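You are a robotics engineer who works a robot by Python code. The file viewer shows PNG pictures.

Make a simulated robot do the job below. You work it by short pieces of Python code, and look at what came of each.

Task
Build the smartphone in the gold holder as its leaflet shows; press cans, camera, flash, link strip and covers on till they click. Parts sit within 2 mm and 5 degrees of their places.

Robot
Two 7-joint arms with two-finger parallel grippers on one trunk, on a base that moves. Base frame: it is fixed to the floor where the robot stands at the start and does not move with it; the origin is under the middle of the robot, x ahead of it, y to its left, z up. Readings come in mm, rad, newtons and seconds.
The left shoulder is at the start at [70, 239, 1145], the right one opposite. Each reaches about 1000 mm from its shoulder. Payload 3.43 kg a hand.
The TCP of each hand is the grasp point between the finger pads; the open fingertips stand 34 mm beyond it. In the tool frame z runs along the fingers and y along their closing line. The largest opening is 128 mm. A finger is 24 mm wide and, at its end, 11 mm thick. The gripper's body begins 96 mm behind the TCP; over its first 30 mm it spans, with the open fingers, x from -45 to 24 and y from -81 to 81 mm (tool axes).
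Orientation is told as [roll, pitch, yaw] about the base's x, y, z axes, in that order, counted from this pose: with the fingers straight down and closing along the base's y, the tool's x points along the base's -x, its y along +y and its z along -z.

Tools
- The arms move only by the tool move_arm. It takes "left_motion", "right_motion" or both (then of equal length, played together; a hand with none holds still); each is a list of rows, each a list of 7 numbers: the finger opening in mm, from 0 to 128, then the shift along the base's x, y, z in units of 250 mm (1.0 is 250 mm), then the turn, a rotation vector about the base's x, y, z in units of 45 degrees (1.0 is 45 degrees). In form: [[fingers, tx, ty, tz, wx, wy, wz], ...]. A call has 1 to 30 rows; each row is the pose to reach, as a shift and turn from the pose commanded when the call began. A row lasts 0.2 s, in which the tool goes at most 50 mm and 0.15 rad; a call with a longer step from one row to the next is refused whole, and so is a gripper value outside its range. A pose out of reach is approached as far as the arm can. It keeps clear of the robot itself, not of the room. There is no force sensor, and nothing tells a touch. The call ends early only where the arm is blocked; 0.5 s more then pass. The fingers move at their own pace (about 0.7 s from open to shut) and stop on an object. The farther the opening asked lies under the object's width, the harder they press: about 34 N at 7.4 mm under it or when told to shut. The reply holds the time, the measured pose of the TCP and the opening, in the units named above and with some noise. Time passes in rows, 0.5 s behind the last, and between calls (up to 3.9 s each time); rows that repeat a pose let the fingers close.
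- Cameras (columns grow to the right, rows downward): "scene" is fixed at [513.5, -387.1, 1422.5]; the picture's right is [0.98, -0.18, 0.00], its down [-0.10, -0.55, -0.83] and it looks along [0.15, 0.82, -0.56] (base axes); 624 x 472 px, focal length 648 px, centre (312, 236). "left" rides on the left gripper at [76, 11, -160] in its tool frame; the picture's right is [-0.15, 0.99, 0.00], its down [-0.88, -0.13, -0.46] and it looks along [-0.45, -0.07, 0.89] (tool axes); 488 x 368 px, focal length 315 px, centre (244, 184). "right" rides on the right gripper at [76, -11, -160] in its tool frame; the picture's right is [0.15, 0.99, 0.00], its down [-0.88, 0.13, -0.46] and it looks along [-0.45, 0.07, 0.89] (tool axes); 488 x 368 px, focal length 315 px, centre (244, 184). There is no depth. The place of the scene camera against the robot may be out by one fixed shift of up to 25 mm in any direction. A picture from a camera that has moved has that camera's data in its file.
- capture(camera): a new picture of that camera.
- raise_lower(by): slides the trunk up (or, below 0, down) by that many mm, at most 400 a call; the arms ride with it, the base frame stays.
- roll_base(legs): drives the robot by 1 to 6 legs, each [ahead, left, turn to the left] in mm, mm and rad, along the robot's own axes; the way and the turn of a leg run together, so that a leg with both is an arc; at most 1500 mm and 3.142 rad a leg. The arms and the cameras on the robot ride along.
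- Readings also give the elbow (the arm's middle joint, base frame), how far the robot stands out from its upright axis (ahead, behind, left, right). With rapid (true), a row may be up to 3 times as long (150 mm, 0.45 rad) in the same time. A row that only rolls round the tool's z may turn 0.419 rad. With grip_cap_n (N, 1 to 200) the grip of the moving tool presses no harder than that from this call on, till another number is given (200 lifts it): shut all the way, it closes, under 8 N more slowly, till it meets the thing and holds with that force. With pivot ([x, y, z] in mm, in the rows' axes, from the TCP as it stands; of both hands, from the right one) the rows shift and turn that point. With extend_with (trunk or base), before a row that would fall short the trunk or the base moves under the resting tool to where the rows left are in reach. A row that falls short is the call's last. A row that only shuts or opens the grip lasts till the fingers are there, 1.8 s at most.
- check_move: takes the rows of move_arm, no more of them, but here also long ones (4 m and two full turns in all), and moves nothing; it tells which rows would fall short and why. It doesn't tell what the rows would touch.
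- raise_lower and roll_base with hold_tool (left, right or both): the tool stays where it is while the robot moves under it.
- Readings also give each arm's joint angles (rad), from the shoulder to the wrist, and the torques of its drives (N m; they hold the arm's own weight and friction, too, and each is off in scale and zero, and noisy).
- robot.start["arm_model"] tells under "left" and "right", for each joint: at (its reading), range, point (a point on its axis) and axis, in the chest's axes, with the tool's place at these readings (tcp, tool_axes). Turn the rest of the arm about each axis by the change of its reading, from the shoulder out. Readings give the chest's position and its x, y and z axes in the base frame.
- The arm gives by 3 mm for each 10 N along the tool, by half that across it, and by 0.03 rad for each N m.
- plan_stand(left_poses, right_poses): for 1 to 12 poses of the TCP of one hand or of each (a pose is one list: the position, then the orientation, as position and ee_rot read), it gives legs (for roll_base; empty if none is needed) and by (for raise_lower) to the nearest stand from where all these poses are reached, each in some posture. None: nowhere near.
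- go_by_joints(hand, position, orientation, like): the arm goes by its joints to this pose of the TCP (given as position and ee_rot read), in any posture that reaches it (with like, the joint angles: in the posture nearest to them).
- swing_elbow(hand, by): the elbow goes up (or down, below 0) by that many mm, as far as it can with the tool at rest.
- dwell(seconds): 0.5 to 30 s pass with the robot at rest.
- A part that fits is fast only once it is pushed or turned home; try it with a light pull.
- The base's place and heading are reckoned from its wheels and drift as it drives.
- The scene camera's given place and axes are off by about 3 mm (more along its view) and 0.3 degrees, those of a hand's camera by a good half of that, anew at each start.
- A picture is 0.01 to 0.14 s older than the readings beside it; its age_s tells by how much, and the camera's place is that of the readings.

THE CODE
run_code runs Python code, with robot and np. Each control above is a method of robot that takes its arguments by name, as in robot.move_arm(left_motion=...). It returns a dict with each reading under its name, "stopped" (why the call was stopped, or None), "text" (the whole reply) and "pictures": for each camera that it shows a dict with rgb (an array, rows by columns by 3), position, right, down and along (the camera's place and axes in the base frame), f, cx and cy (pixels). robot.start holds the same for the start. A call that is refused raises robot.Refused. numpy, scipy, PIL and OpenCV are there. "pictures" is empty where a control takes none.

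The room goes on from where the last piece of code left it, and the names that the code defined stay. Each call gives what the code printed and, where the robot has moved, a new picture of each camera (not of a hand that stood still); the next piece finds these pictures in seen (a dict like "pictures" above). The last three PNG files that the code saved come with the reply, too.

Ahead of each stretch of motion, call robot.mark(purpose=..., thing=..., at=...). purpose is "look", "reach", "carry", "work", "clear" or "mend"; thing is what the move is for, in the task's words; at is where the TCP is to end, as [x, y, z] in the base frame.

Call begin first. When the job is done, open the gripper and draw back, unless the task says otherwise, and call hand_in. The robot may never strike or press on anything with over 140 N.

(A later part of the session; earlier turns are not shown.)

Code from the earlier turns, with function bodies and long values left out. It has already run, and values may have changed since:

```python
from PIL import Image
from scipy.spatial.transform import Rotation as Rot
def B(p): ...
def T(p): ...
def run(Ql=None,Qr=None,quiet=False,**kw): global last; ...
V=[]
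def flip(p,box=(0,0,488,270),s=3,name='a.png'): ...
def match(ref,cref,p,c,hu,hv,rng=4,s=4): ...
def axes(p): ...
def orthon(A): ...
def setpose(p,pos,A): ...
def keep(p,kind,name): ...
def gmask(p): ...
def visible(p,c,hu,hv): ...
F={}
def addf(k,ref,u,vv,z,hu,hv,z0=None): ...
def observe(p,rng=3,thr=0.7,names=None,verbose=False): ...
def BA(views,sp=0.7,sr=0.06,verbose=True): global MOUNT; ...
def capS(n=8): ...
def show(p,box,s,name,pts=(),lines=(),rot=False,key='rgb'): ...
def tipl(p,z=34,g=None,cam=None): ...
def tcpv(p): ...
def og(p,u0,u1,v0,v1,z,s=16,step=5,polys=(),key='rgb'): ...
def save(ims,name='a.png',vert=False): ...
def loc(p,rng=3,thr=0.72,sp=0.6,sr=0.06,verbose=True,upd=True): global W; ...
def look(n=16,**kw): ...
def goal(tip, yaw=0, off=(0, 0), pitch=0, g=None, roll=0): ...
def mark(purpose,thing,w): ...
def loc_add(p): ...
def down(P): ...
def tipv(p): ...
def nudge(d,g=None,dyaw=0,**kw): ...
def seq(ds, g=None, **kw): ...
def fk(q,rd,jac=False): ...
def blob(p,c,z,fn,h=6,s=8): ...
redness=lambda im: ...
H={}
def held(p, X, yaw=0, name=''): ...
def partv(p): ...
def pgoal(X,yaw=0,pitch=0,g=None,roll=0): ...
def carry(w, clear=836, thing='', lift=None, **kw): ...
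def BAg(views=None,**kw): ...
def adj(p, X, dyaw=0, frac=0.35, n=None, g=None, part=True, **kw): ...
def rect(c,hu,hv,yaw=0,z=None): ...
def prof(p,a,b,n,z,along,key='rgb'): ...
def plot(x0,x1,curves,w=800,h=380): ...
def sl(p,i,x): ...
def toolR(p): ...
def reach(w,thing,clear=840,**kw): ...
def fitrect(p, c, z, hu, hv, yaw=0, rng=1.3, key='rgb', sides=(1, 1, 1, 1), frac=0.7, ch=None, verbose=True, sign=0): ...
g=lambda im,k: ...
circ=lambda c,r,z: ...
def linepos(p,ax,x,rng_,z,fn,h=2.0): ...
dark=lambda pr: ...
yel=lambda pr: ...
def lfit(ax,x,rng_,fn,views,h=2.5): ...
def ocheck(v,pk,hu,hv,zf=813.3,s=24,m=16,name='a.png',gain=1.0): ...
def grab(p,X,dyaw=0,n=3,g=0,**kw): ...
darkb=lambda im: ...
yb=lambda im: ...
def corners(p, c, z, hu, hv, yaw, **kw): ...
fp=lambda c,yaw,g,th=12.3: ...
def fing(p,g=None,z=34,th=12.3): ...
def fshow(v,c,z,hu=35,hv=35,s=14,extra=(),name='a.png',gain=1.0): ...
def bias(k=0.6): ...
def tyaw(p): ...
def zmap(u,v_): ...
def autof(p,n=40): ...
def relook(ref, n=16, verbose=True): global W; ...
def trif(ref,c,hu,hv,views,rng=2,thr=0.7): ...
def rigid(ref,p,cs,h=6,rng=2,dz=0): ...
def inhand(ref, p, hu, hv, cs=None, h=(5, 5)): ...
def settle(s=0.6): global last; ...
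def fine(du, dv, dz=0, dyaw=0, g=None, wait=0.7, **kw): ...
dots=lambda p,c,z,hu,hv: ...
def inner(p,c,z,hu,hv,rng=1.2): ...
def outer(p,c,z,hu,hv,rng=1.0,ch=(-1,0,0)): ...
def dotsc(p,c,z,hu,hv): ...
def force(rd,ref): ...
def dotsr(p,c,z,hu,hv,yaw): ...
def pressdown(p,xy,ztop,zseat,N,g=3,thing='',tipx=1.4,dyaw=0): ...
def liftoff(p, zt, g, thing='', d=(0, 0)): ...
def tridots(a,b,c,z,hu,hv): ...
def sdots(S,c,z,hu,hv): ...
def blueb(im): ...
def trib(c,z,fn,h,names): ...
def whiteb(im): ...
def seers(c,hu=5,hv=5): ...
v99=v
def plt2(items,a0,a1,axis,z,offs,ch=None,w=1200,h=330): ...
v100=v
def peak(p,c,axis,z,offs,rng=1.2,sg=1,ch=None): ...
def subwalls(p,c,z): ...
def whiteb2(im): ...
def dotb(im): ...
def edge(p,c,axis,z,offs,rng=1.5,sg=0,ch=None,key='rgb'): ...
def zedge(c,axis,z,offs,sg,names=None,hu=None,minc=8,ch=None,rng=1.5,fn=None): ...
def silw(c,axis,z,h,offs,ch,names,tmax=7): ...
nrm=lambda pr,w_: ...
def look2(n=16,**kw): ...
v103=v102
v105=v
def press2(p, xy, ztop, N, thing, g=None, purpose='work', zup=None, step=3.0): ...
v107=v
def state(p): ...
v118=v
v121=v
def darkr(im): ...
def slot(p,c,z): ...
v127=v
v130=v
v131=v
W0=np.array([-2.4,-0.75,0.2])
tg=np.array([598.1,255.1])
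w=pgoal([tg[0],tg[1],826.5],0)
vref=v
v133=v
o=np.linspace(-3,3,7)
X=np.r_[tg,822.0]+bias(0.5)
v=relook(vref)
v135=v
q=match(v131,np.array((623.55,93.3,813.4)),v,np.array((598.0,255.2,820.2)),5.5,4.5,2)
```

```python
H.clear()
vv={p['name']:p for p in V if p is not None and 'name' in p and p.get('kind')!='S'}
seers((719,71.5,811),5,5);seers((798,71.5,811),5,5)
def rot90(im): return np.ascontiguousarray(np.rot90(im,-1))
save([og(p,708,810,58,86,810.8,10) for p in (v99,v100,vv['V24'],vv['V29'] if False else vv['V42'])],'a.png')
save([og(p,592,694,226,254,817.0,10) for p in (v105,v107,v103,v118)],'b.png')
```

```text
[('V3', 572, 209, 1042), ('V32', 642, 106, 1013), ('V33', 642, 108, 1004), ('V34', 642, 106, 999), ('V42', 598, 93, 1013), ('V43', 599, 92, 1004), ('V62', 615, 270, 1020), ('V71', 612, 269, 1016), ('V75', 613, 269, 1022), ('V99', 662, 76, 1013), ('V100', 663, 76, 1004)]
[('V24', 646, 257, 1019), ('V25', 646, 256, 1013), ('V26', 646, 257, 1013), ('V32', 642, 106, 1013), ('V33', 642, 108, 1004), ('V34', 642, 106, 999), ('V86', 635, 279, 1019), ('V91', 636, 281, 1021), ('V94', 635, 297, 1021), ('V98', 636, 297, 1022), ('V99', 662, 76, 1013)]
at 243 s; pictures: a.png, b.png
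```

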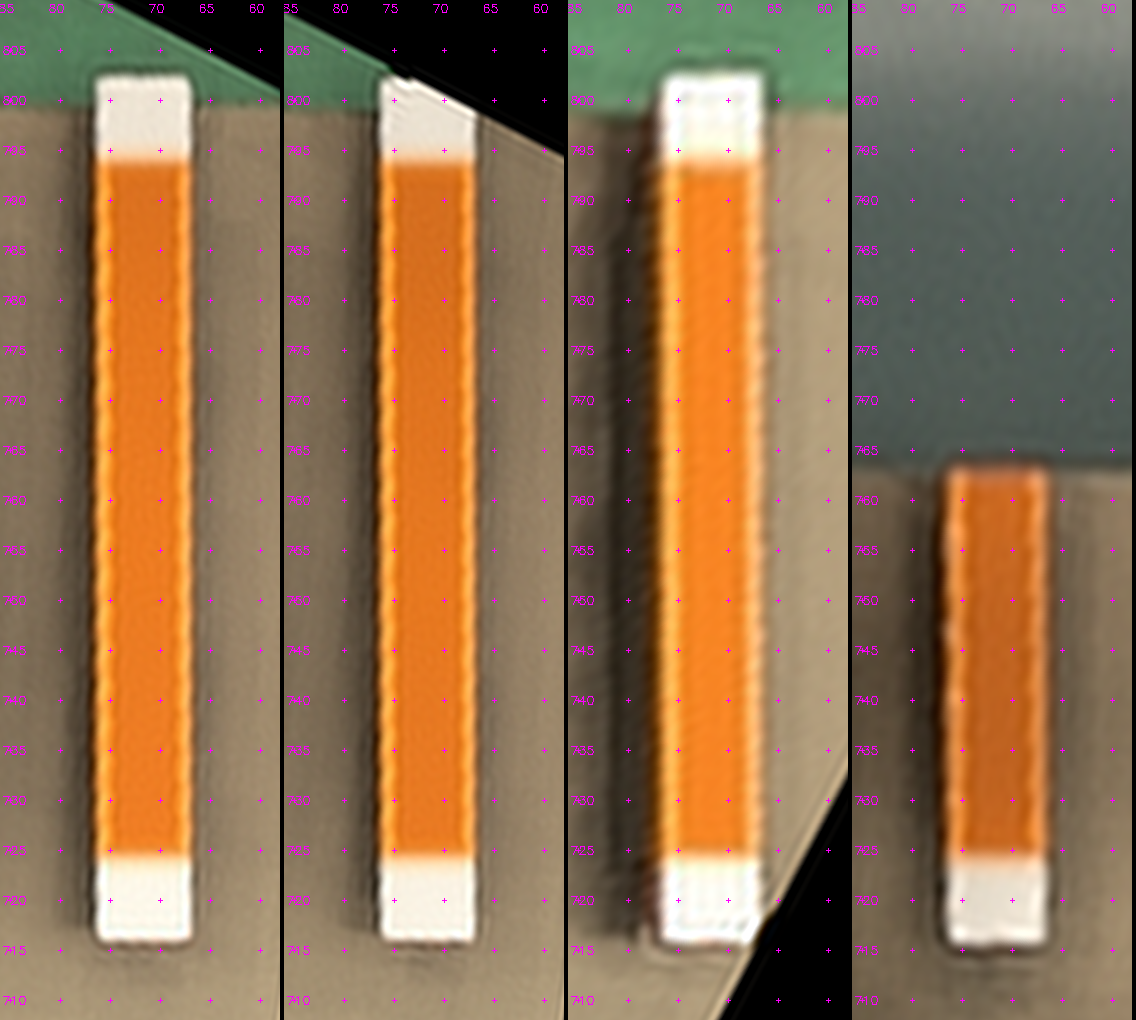

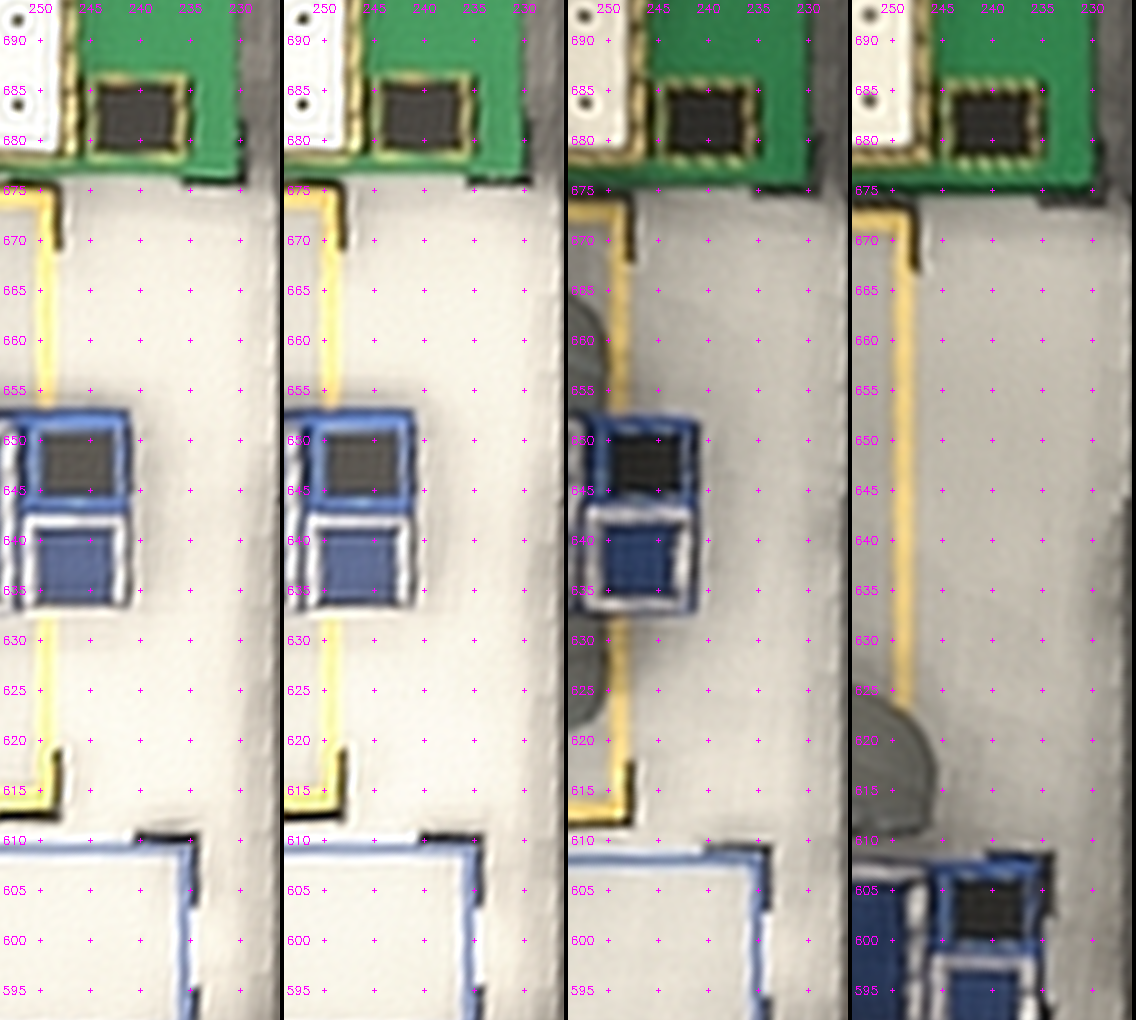

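```python
S=capS(24)
r1=np.hstack([np.clip(og(vv[k],708,735,60,90,810.8,12)*1.2,0,255).astype(np.uint8) for k in ('V24','V75','V3')]+[og(S,708,735,55,85,810.8,12)])
r2=np.hstack([np.clip(og(vv[k],783,810,60,90,810.8,12)*1.2,0,255).astype(np.uint8) for k in ('V24','V98','V33')]+[og(S,783,810,55,85,810.8,12)])
save([r2,r1],'a.png',True)
im=Image.fromarray(S['rgb']).crop((340,140,560,300)).resize((1320,960),Image.LANCZOS);im.save('b.png')
```

```text
at 243 s; pictures: a.png, b.png
```

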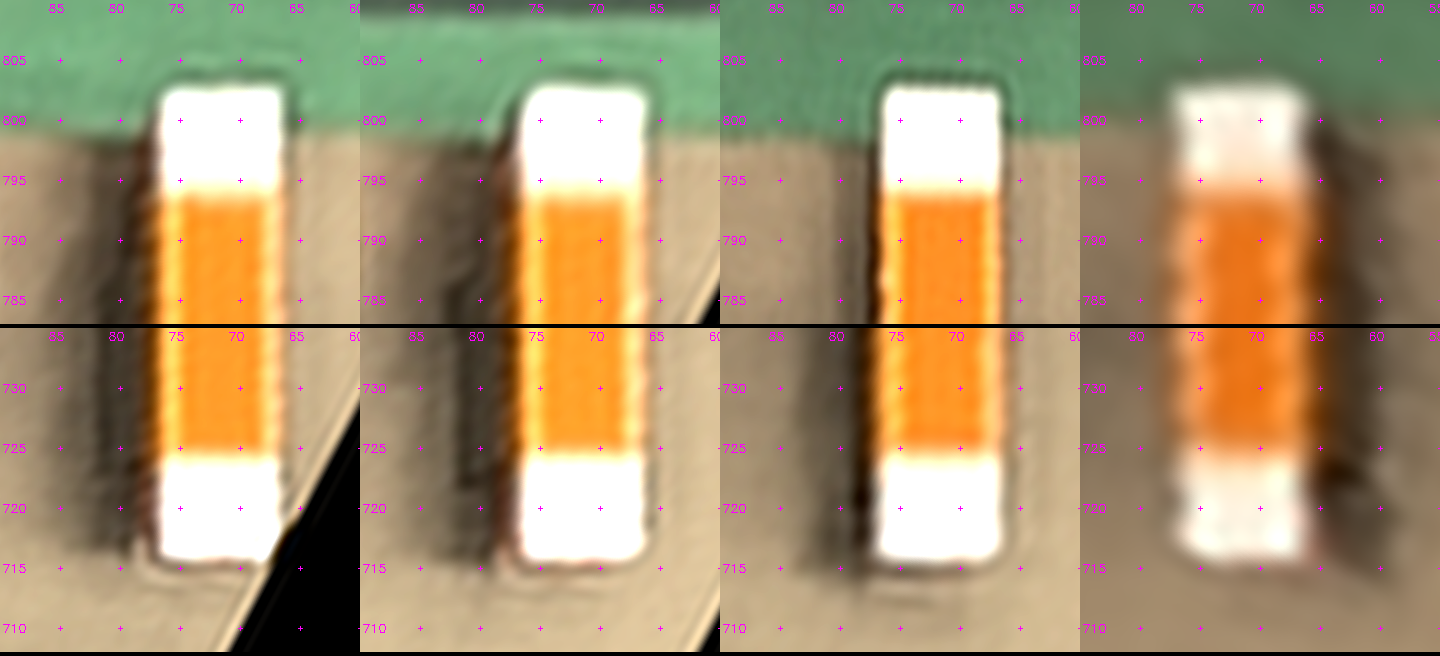

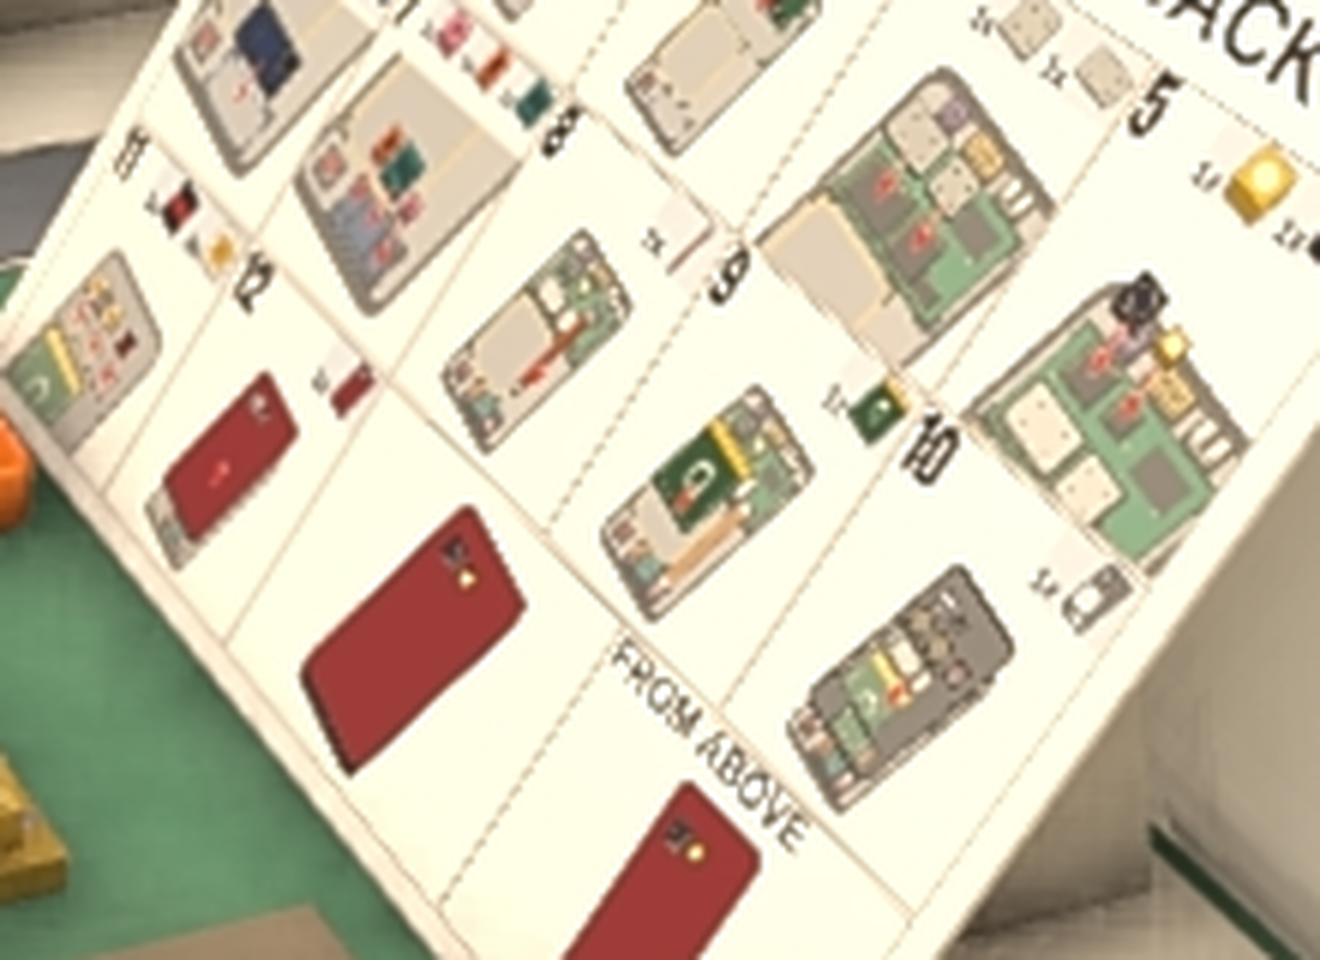

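```python
def pad(p,c,z,hu=4.6,hv=5.2,ch=(0,1,0)):
    # centre of a dark pad from its four edges
    e=[edge(p,(c[0]+su*3.2,c[1]),'U',z,np.linspace(-2,2,5),1.3,su,ch)[0] for su in(1,-1)]+[edge(p,(c[0],c[1]+sv*3.7),'V',z,np.linspace(-2,2,5),1.3,sv,ch)[0] for sv in(1,-1)]
    cp=T(p['position']);print(p['name'],np.round(e,2),'c %.2f %.2f'%((e[0]+e[1])/2,(e[2]+e[3])/2),'slope %.2f %.2f'%((c[0]-cp[0])/(cp[2]-z),(c[1]-cp[1])/(cp[2]-z)))
print('M')
for k in ('V94','V98','V101','V103','V105','V108','V111','V112','V114','V118'): pad(vv[k],(681.9,239.9),816.6)
print('S')
for k in ('V118','V127','V128'): pad(vv[k],(603.1,240.4),816.6,ch=(0,0,1))
for k in ('V104','V105','V106','V111','V112'): pad(vv[k],(647.4,246.2),816.6,ch=(0,0,1))
for k in ('V99','V33','V70','V86','V5'): pad(vv[k],(679.3,134.3),812.6,ch=(0,0,1))
```

```text
M
V94 [685.29 678.5  244.58 236.89] c 681.90 240.74 slope 0.23 -0.28
V98 [685.34 678.59 244.49 236.96] c 681.97 240.73 slope 0.22 -0.28
V101 [684.97 678.35 244.16 236.63] c 681.66 240.40 slope 0.47 0.29
V103 [685.24 678.56 244.27 236.52] c 681.90 240.39 slope 0.27 0.28
V105 [685.62 678.69 244.43 236.53] c 682.16 240.48 slope -0.08 0.15
V108 [685.68 678.78 244.31 236.39] c 682.23 240.35 slope -0.08 0.15
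V111 [685.74 678.87 244.29 236.32] c 682.31 240.31 slope -0.08 0.15
V112 [685.38 678.7  244.15 236.47] c 682.04 240.31 slope 0.25 0.25
V114 [685.07 678.52 244.12 236.51] c 681.80 240.31 slope 0.47 0.28
V118 [685.09 678.46 244.09 236.46] c 681.77 240.28 slope 0.49 0.30
S
V118 [606.05 600.05 244.19 236.98] c 603.05 240.58 slope 0.08 0.30
V127 [605.65 599.26 244.32 237.27] c 602.46 240.79 slope 0.40 -0.20
V128 [605.59 599.31 244.42 237.23] c 602.45 240.83 slope 0.40 -0.20
V104 [650.39 644.43 249.9  242.69] c 647.41 246.29 slope 0.09 0.31
V105 [650.81 644.17 250.09 242.58] c 647.49 246.33 slope -0.25 0.18
V106 [650.59 644.25 250.04 242.6 ] c 647.42 246.32 slope -0.14 0.21
V111 [650.62 644.4  250.01 242.57] c 647.51 246.29 slope -0.26 0.19
V112 [650.36 644.4  249.96 242.78] c 647.38 246.37 slope 0.08 0.29
V99 [682.28 676.07 137.95 130.73] c 679.18 134.34 slope 0.09 0.29
V33 [682.12 675.8  138.06 130.73] c 678.96 134.40 slope 0.20 0.14
V70 [681.85 675.51 138.48 131.2 ] c 678.68 134.84 slope 0.35 -0.49
V86 [681.95 675.63 139.27 131.37] c 678.79 135.32 slope 0.21 -0.70
V5 [681.41 675.69 138.33 130.84] c 678.55 134.58 slope 0.83 0.02
at 243 s; pictures: none, as the robot has not moved
```

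```python
W0=np.array([-2.8,-1.6,-0.5]);W=W0.copy()
w=goal([759.15,71.7,817.0],0,g=15)
Q=carry(w,840);mark('reach','link strip',w);run(Q,quiet=True,grip_cap_n=200);settle(0.7)
v=look2();v136=v;vpre=v
save([og(v,708,810,50,95,810.8,10,polys=down(fing(v)))])
flip(v,name='b.png')
```

```text
V136 tip [759.56  71.52 817.4 ] W [-2.52 -1.9  -0.1 ] dcam [-2.08 -0.09 -0.35] [-0.01  0.01  0.04] tcpread-vis [ 1.96  0.66 -0.1 ] rot [ 0.21 -0.23  0.01] gap 15.4
    stripEnd:0.35 bat_icon:0.12 bat_c:0.16
at 247 s; pictures: scene, left, a.png, b.png
```

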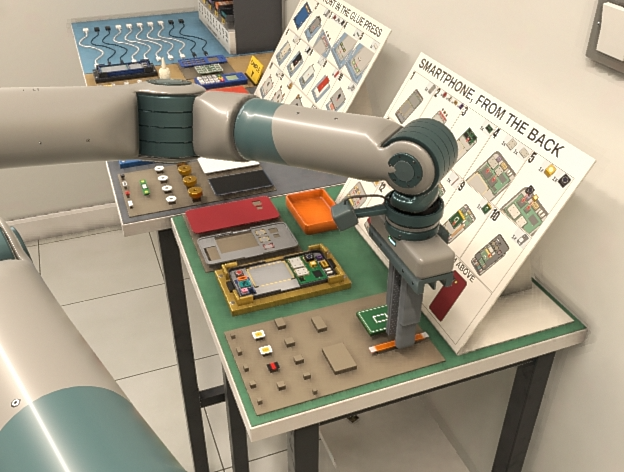

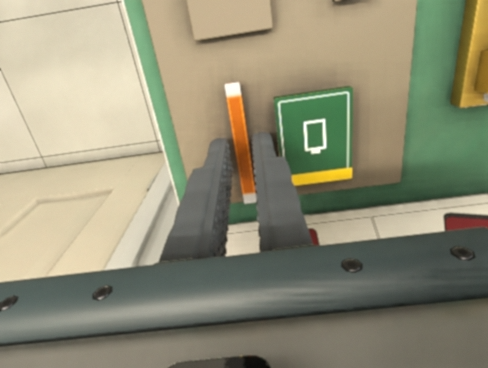

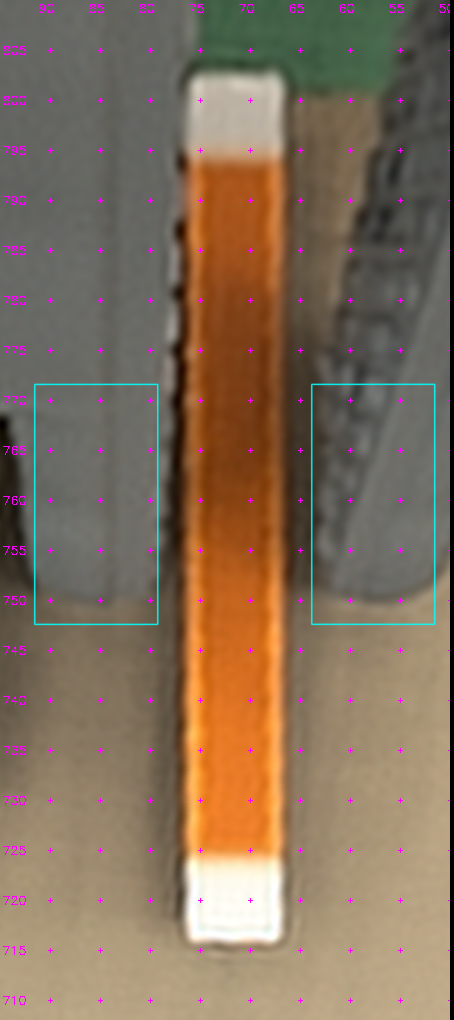

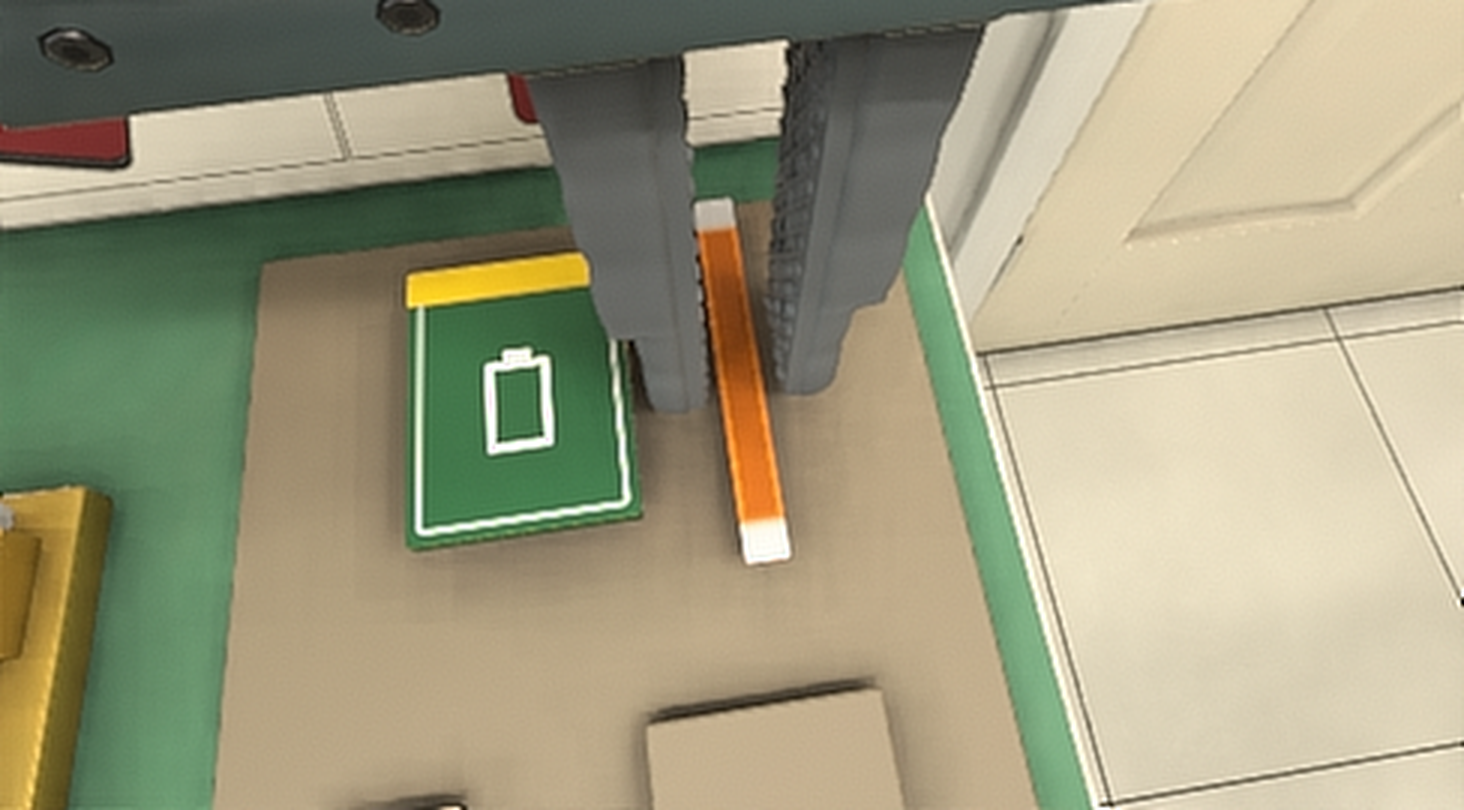

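```python
def stripm(p,c,z,yaw=0,far=True):
    # side edges at several stations, and the white/orange boundaries
    out=[];R=Rot.from_euler('z',yaw,degrees=True).as_matrix()[:2,:2]
    for du in (-39,-30,-22):
        cc=np.array(c[:2])+R@[du,0]
        l=edge(p,(cc[0],cc[1]+4.7),'V',z,np.linspace(-3,3,7),1.4,-1,(1,0,0))[0];r=edge(p,(cc[0],cc[1]-4.7),'V',z,np.linspace(-3,3,7),1.4,1,(1,0,0))[0]
        out.append((l+r)/2)
    b0=edge(p,(c[0]-34.8,c[1]),'U',z,np.linspace(-2,2,5),2,-1,(0,1,0))[0];e0=edge(p,(c[0]-43.2,c[1]),'U',z,np.linspace(-2,2,5),2,1,(0,1,0))[0]
    b1=edge(p,(c[0]+34.8,c[1]-2),'U',z,np.linspace(-1,1,5),2,1,(0,1,0))[0];e1=edge(p,(c[0]+43.2,c[1]-2),'U',z,np.linspace(-1,1,5),2,-1,(0,0,1))[0]
    rf=edge(p,(c[0]+39,c[1]-4.7),'V',z,np.linspace(-3,3,7),1.4,1,(1,0,0))[0];rn=edge(p,(c[0]-39,c[1]-4.7),'V',z,np.linspace(-3,3,7),1.4,1,(1,0,0))[0]
    print(p['name'],'V',np.round(out,2),'right edge near/far %.2f %.2f'%(rn,rf),'U ends %.2f %.2f bounds %.2f %.2f'%(e0,e1,b0,b1))
stripm(v99,(759.15,71.7),810.8);stripm(v136,(759.15,71.7),810.8)
X=np.array([759.2,71.65,810.3])+bias(0.5)
robot.mark(purpose='reach',thing='link strip',at=B(X+[0,0,34]).tolist())
r=grab(v,X,0,4,grip_cap_n=12);settle(0.6)
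F['stripEnd']['alive']=False
v=relook(v136);v137=v
stripm(v,(759.15,71.7),810.8)
save([np.clip(og(p,708,810,50,95,810.8,10)*1.15,0,255).astype(np.uint8) for p in (v136,v137)])
```

```text
V99 V [71.62 71.63 71.65] right edge near/far 66.87 66.91 U ends 715.93 802.36 bounds 724.43 793.79
V136 V [71.6  71.6  71.61] right edge near/far 66.78 66.71 U ends 715.85 802.55 bounds 724.35 793.77
V137 tip [758.68  70.95 809.35] W [-3.07 -2.42 -1.25] n 13 med err 0.11 gap 8.0 torq [29.81, -0.14, 9.82, 3.16, 0.02, -0.1, -0.07]
V137 V [71.11 71.11 71.12] right edge near/far 66.33 66.53 U ends 715.63 801.56 bounds 724.05 794.44
at 250 s; pictures: scene, left, a.png
```

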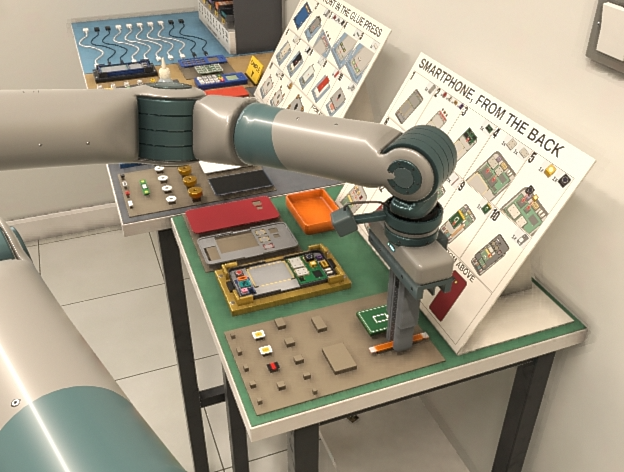

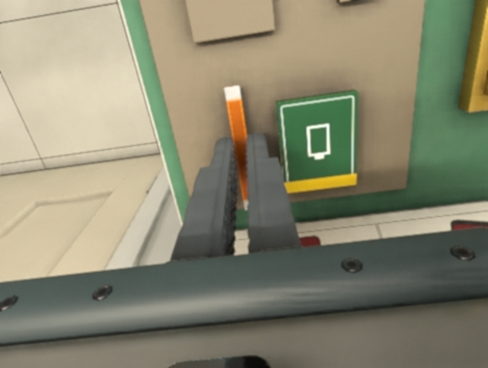

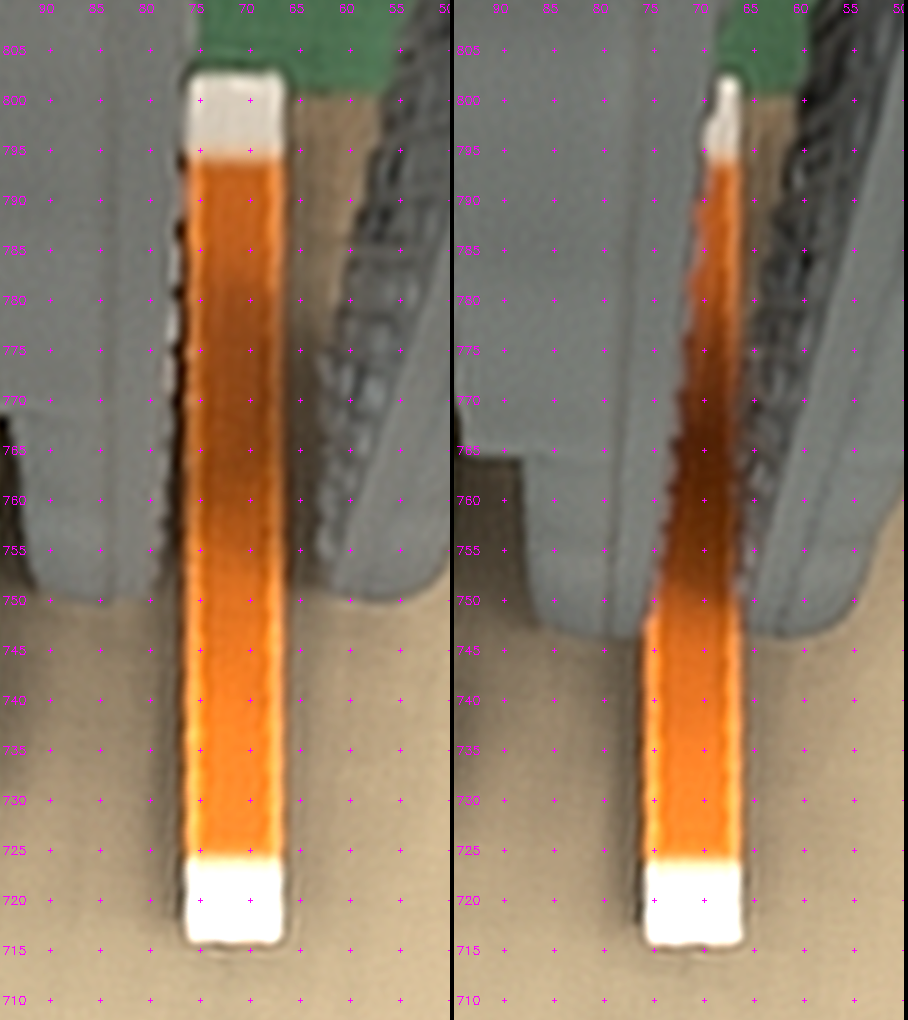

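```python
held(v,[758.85,71.15,810.8],0.05,'strip');H['size']=(43,4.5)
W0=np.array([-2.4,-0.8,0.0]);W=W0.copy()
tg=np.array([642.6,240.62])
w=pgoal([tg[0],tg[1],827.0],-0.2)
mark('carry','link strip',w)
run(carry(w,840),quiet=True);settle(0.7)
v=look2();vref=v;v138=v
X,e=partv(v);print(X,e);stripm(v,X,X[2],e[2])
print(blob(v,(593.25,240.8),820.1,darkb,1.8),slot(v,(598.4,268.9),820.2),match(v135,np.array((597.9,255.3,820.2)),v,np.array((597.9,255.3,820.2)),5.5,4.5,2));dotsr(v,(687.9,256.1),817.75,4.25,4,0)
save([og(v,585,695,215,280,815.8,9,polys=down(fing(v))+[(rect((603.05,240.72),3.4,3.9),(0,255,0)),(rect((682.15,240.52),3.4,3.9),(0,255,0))])])
```

```text
in hand at [-0.17  0.2  32.55]
V138 tip [642.24 240.12 825.63] W [-2.51 -1.17  0.07] dcam [0.08 1.48 0.62] [-0.01  0.    0.09] tcpread-vis [2.18 0.33 1.37] rot [ 0.13  0.13 -0.28] gap 8.0
    sim1:0.15 sim2:0.14 pk_bat4:0.14 sdpk:0.12 simpk:0.13 flhole:0.02 simpk2:0.36 simpk1:0.04 sdpk1:0.07 camhole:0.12 screwR:0.20
[642.42 240.32 827.07] [-0.04  0.18 -0.44]
V138 V [240.81 240.53 240.47] right edge near/far 235.94 235.17 U ends 598.89 685.51 bounds 607.65 677.53
[593.21 240.78 820.1 ] (array([598.47, 268.84, 820.2 ]), np.float64(-0.9478397686658693)) (array([255.45,  78.21]), 0.9205581545829773, array([-0.08, -0.06,  0.  ]))
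V138 centre [688.22 256.34] yaw 0.31 scale 1.073
at 253 s; pictures: scene, left, a.png
```

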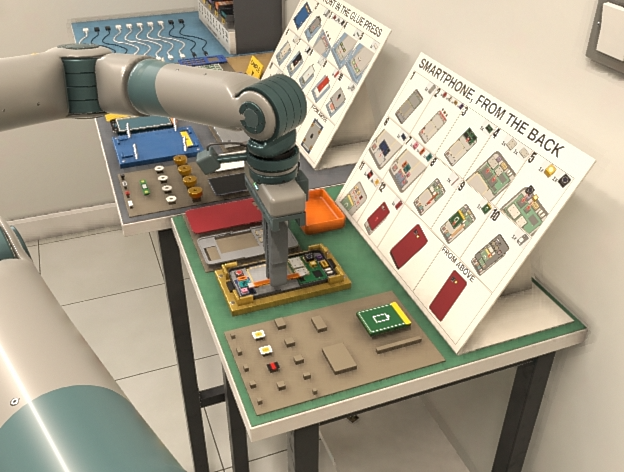

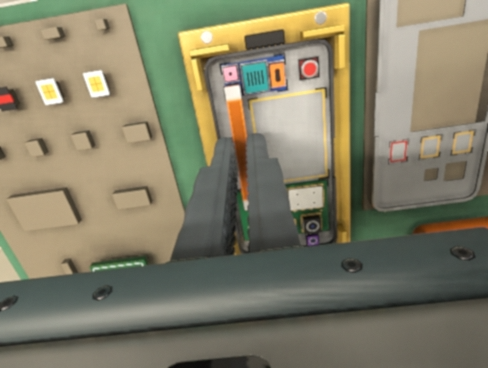

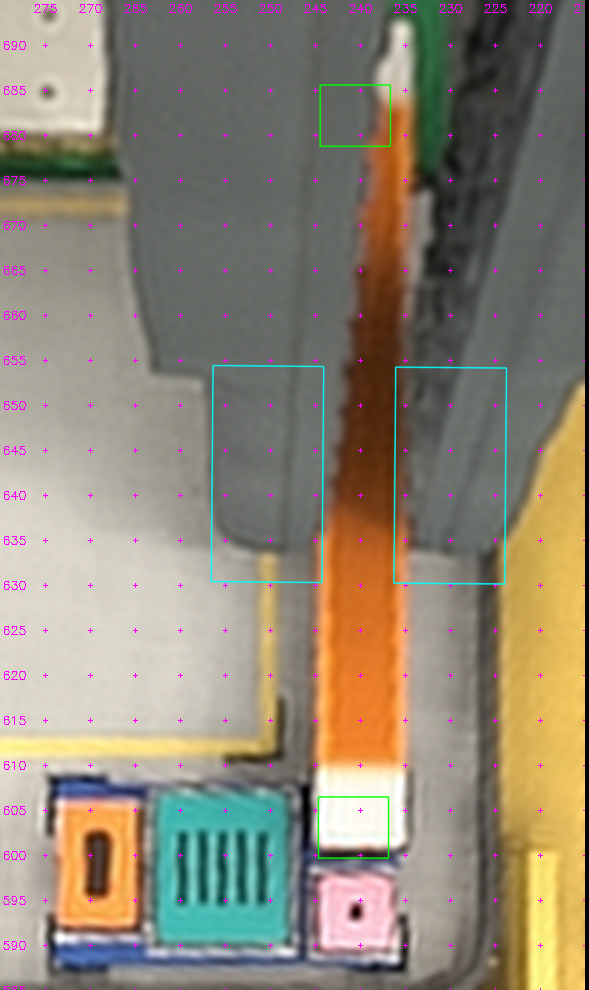

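```python
X=np.r_[tg,820.8]+bias(0.5)
adj(v,X,0.3);settle(0.6)
v=relook(vref);v139=v
X,e=partv(v);print(X,e);stripm(v,X,X[2],e[2])
save([og(v,585,695,215,280,815.8,9,polys=down(fing(v))+[(rect((603.05,240.72),3.4,3.9),(0,255,0)),(rect((682.15,240.52),3.4,3.9),(0,255,0))])])
```

```text
V139 tip [642.59 240.15 819.16] W [-2.27 -1.24 -0.15] n 39 med err 0.08 gap 8.0 torq [21.83, 4.38, 11.0, 2.34, -0.08, -0.14, -0.06]
[642.77 240.35 820.61] [-0.05  0.22  0.07]
V139 V [240.45 240.3  240.3 ] right edge near/far 235.55 235.54 U ends 599.34 685.98 bounds 607.98 677.71
at 255 s; pictures: scene, left, a.png
```

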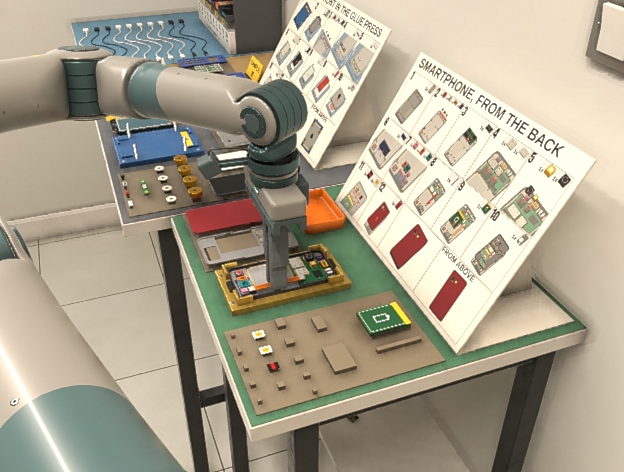

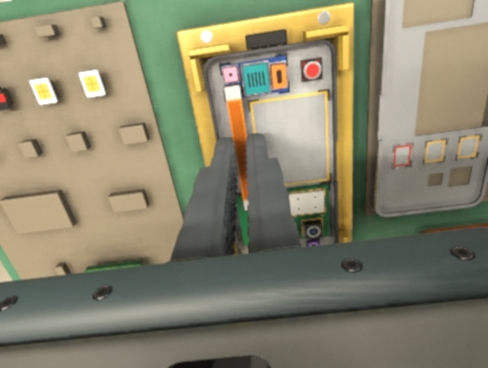

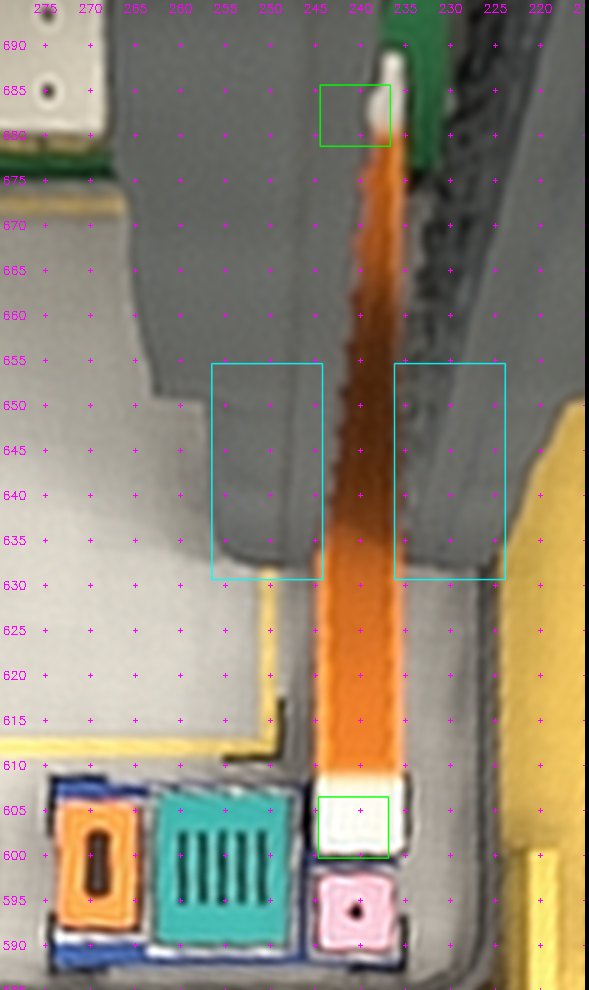

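```python
seq([[0,0,0,15]]);settle(0.5)
v=relook(vref);v140=v
for z in (817.6,819.0): stripm(v,(642.7,240.4),z,0)
save([og(v,585,695,215,280,818.5,9,polys=down(fing(v))+[(rect((603.05,240.72),3.4,3.9),(0,255,0)),(rect((682.15,240.52),3.4,3.9),(0,255,0))])])
```

```text
V140 tip [643.11 239.98 819.56] W [-1.7  -1.38  0.25] n 39 med err 0.09 gap 15.1 torq [22.25, 3.46, 10.98, 2.32, -0.13, -0.12, -0.05]
V140 V [240.37 240.2  240.22] right edge near/far 235.41 235.33 U ends 599.57 687.28 bounds 608.34 678.52
V140 V [240.45 240.29 240.31] right edge near/far 235.53 235.46 U ends 599.36 686.42 bounds 608.06 677.74
at 256 s; pictures: scene, left, a.png
```

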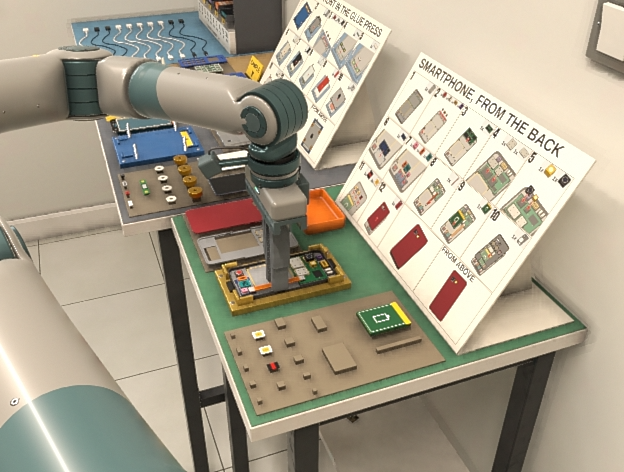

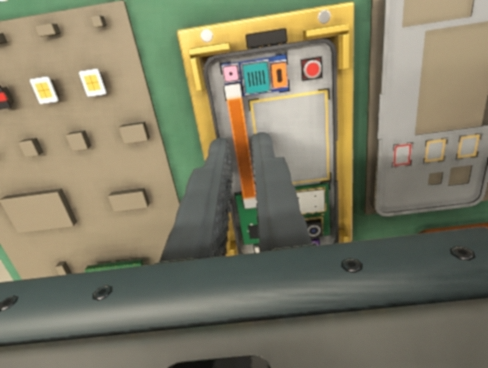

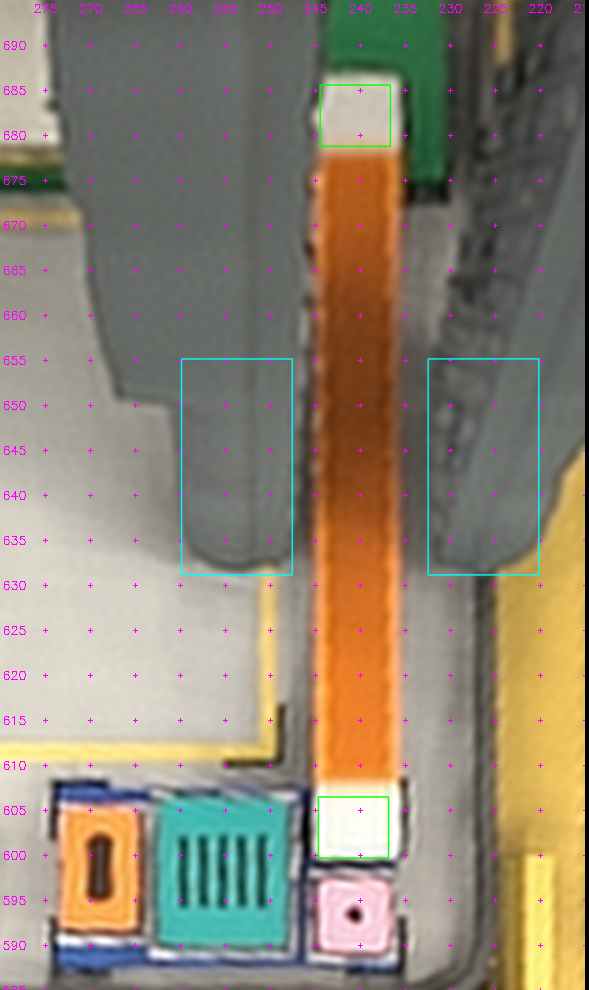

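```python
free=v140['rd'];H.clear()
pressdown(v140,(642.7,241.2),819.3,817.0,20,g=1,thing='link strip')
v=relook(vref);v141=v
print(force(v['rd'],free))
save([og(v,585,695,215,280,817.7,9,polys=down(fing(v))+[(rect((603.05,240.72),3.4,3.9),(0,255,0)),(rect((682.15,240.52),3.4,3.9),(0,255,0))])])
```

```text
V141 tip [642.13 241.35 817.81] W [-2.42 -1.15  9.42] n 38 med err 0.11 gap 0.0 torq [13.17, 1.73, 4.27, 0.73, -0.38, 0.61, -0.05]
[-2.43  1.62 19.8 ]
at 259 s; pictures: scene, left, a.png
```

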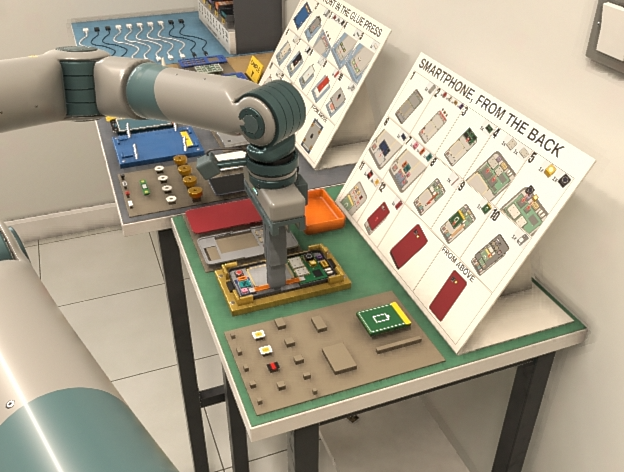

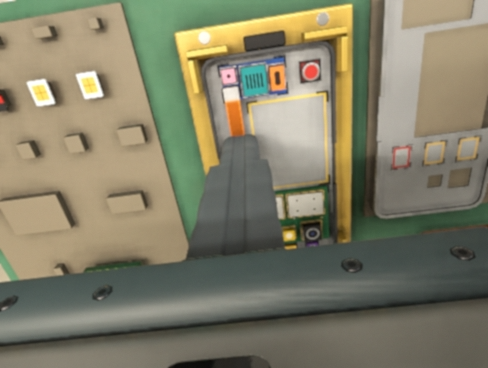

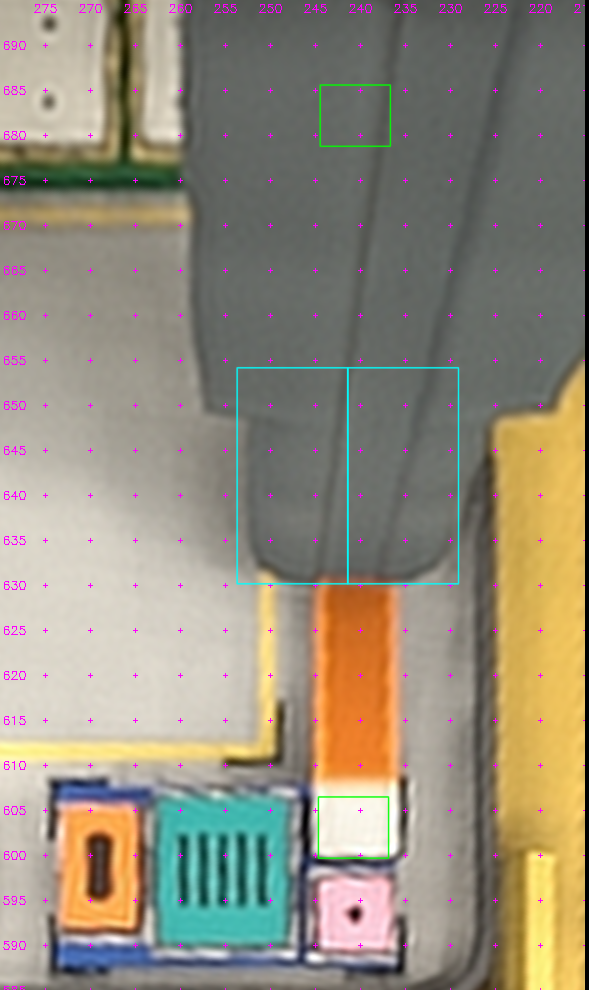

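```python
liftoff(v,825,56,'link strip')
v=relook(vref);v142=v
for z in (817.4,819.0): stripm(v,(642.7,240.5),z,0)
save([og(v,585,715,215,310,817.5,8,polys=[(rect((603.05,240.72),3.4,3.9),(0,255,0)),(rect((682.15,240.52),3.4,3.9),(0,255,0))])])
```

```text
V142 tip [643.11 241.82 825.12] W [-1.26 -0.61  0.12] n 37 med err 0.09 gap 56.2 torq [21.68, 4.4, 10.9, 2.29, -0.1, -0.12, -0.05]
V142 V [240.77 240.67 240.61] right edge near/far 235.82 235.50 U ends 599.81 687.53 bounds 608.58 678.69
V142 V [240.87 240.78 240.71] right edge near/far 235.95 235.65 U ends 599.56 686.67 bounds 608.26 677.82
at 261 s; pictures: scene, left, a.png
```

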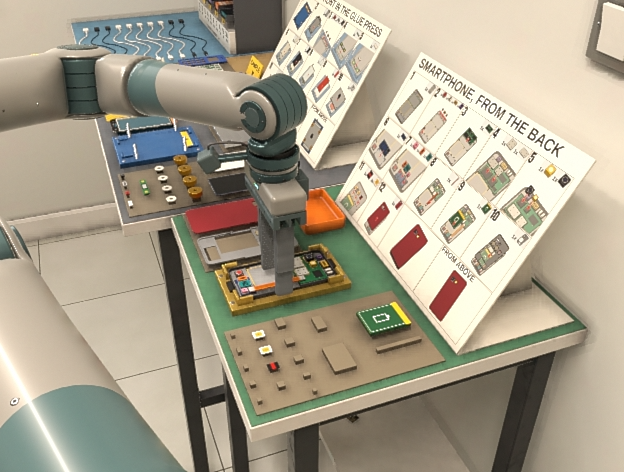

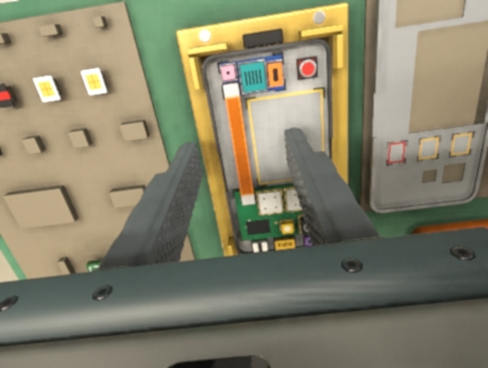

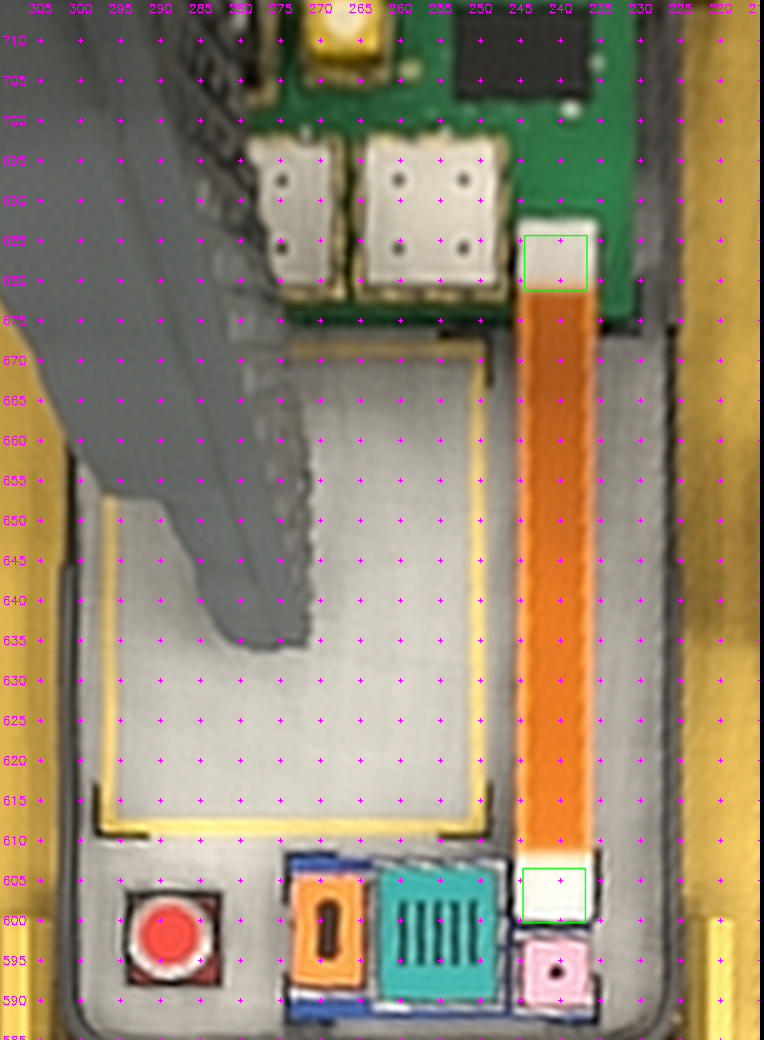

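```python
for p in (v139,v140,v141,v142):
    z=819.0;o=np.linspace(-2,2,5)
    print(p['name'],'near end %.2f bound %.2f'%(edge(p,(599.5,240.5),'U',z,o,1.5,1,(0,1,0))[0],edge(p,(608,240.5),'U',z,o,1.5,-1,(0,1,0))[0]),
      'sides',[np.round([edge(p,(u,245.2),'V',z,o,1.3,-1,(1,0,-1))[0],edge(p,(u,235.8),'V',z,o,1.3,1,(1,0,-1))[0]],2).tolist() for u in (613,625)],
      'pink',blob(p,(593.25,240.8),820.1,darkb,1.8)[:2],'teal',match(v135,np.array((597.9,255.3,820.2)),p,np.array((597.9,255.3,820.2)),5.5,4.5,2)[2][:2],
      'cam',match(v139,np.array((710.45,283.5,821.85)),p,np.array((710.45,283.5,821.85)),5,5,2) and match(v139,np.array((710.45,283.5,821.85)),p,np.array((710.45,283.5,821.85)),5,5,2)[2][:2])
S=capS(24)
Image.fromarray(S['rgb']).crop((215,235,365,325)).resize((1350,810),Image.LANCZOS).save('b.png')
save([np.hstack([og(p,594,615,228,252,819.0,16) for p in (v140,v141,v142)]),np.hstack([og(p,670,692,228,252,819.0,16) for p in (v140,v141,v142)])][::-1],'a.png',True)
```

```text
V139 near end 599.59 bound 608.33 sides [[245.06, 235.58], [244.84, 235.61]] pink [593.22 240.78] teal [-0.04 -0.07] cam [-0. -0.]
V140 near end 599.35 bound 608.06 sides [[245.14, 235.78], [244.91, 235.83]] pink [593.25 240.79] teal [-0.04 -0.06] cam [-0.02 -0.02]
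V141 near end 599.49 bound 608.07 sides [[245.19, 235.96], [245.01, 236.02]] pink [593.2  240.81] teal [-0.02 -0.06] cam [0.4  0.21]
V142 near end 599.56 bound 608.26 sides [[245.61, 236.26], [245.41, 236.27]] pink [593.25 240.72] teal [ 0.03 -0.05] cam [-0.07 -0.01]
at 261 s; pictures: b.png, a.png
```

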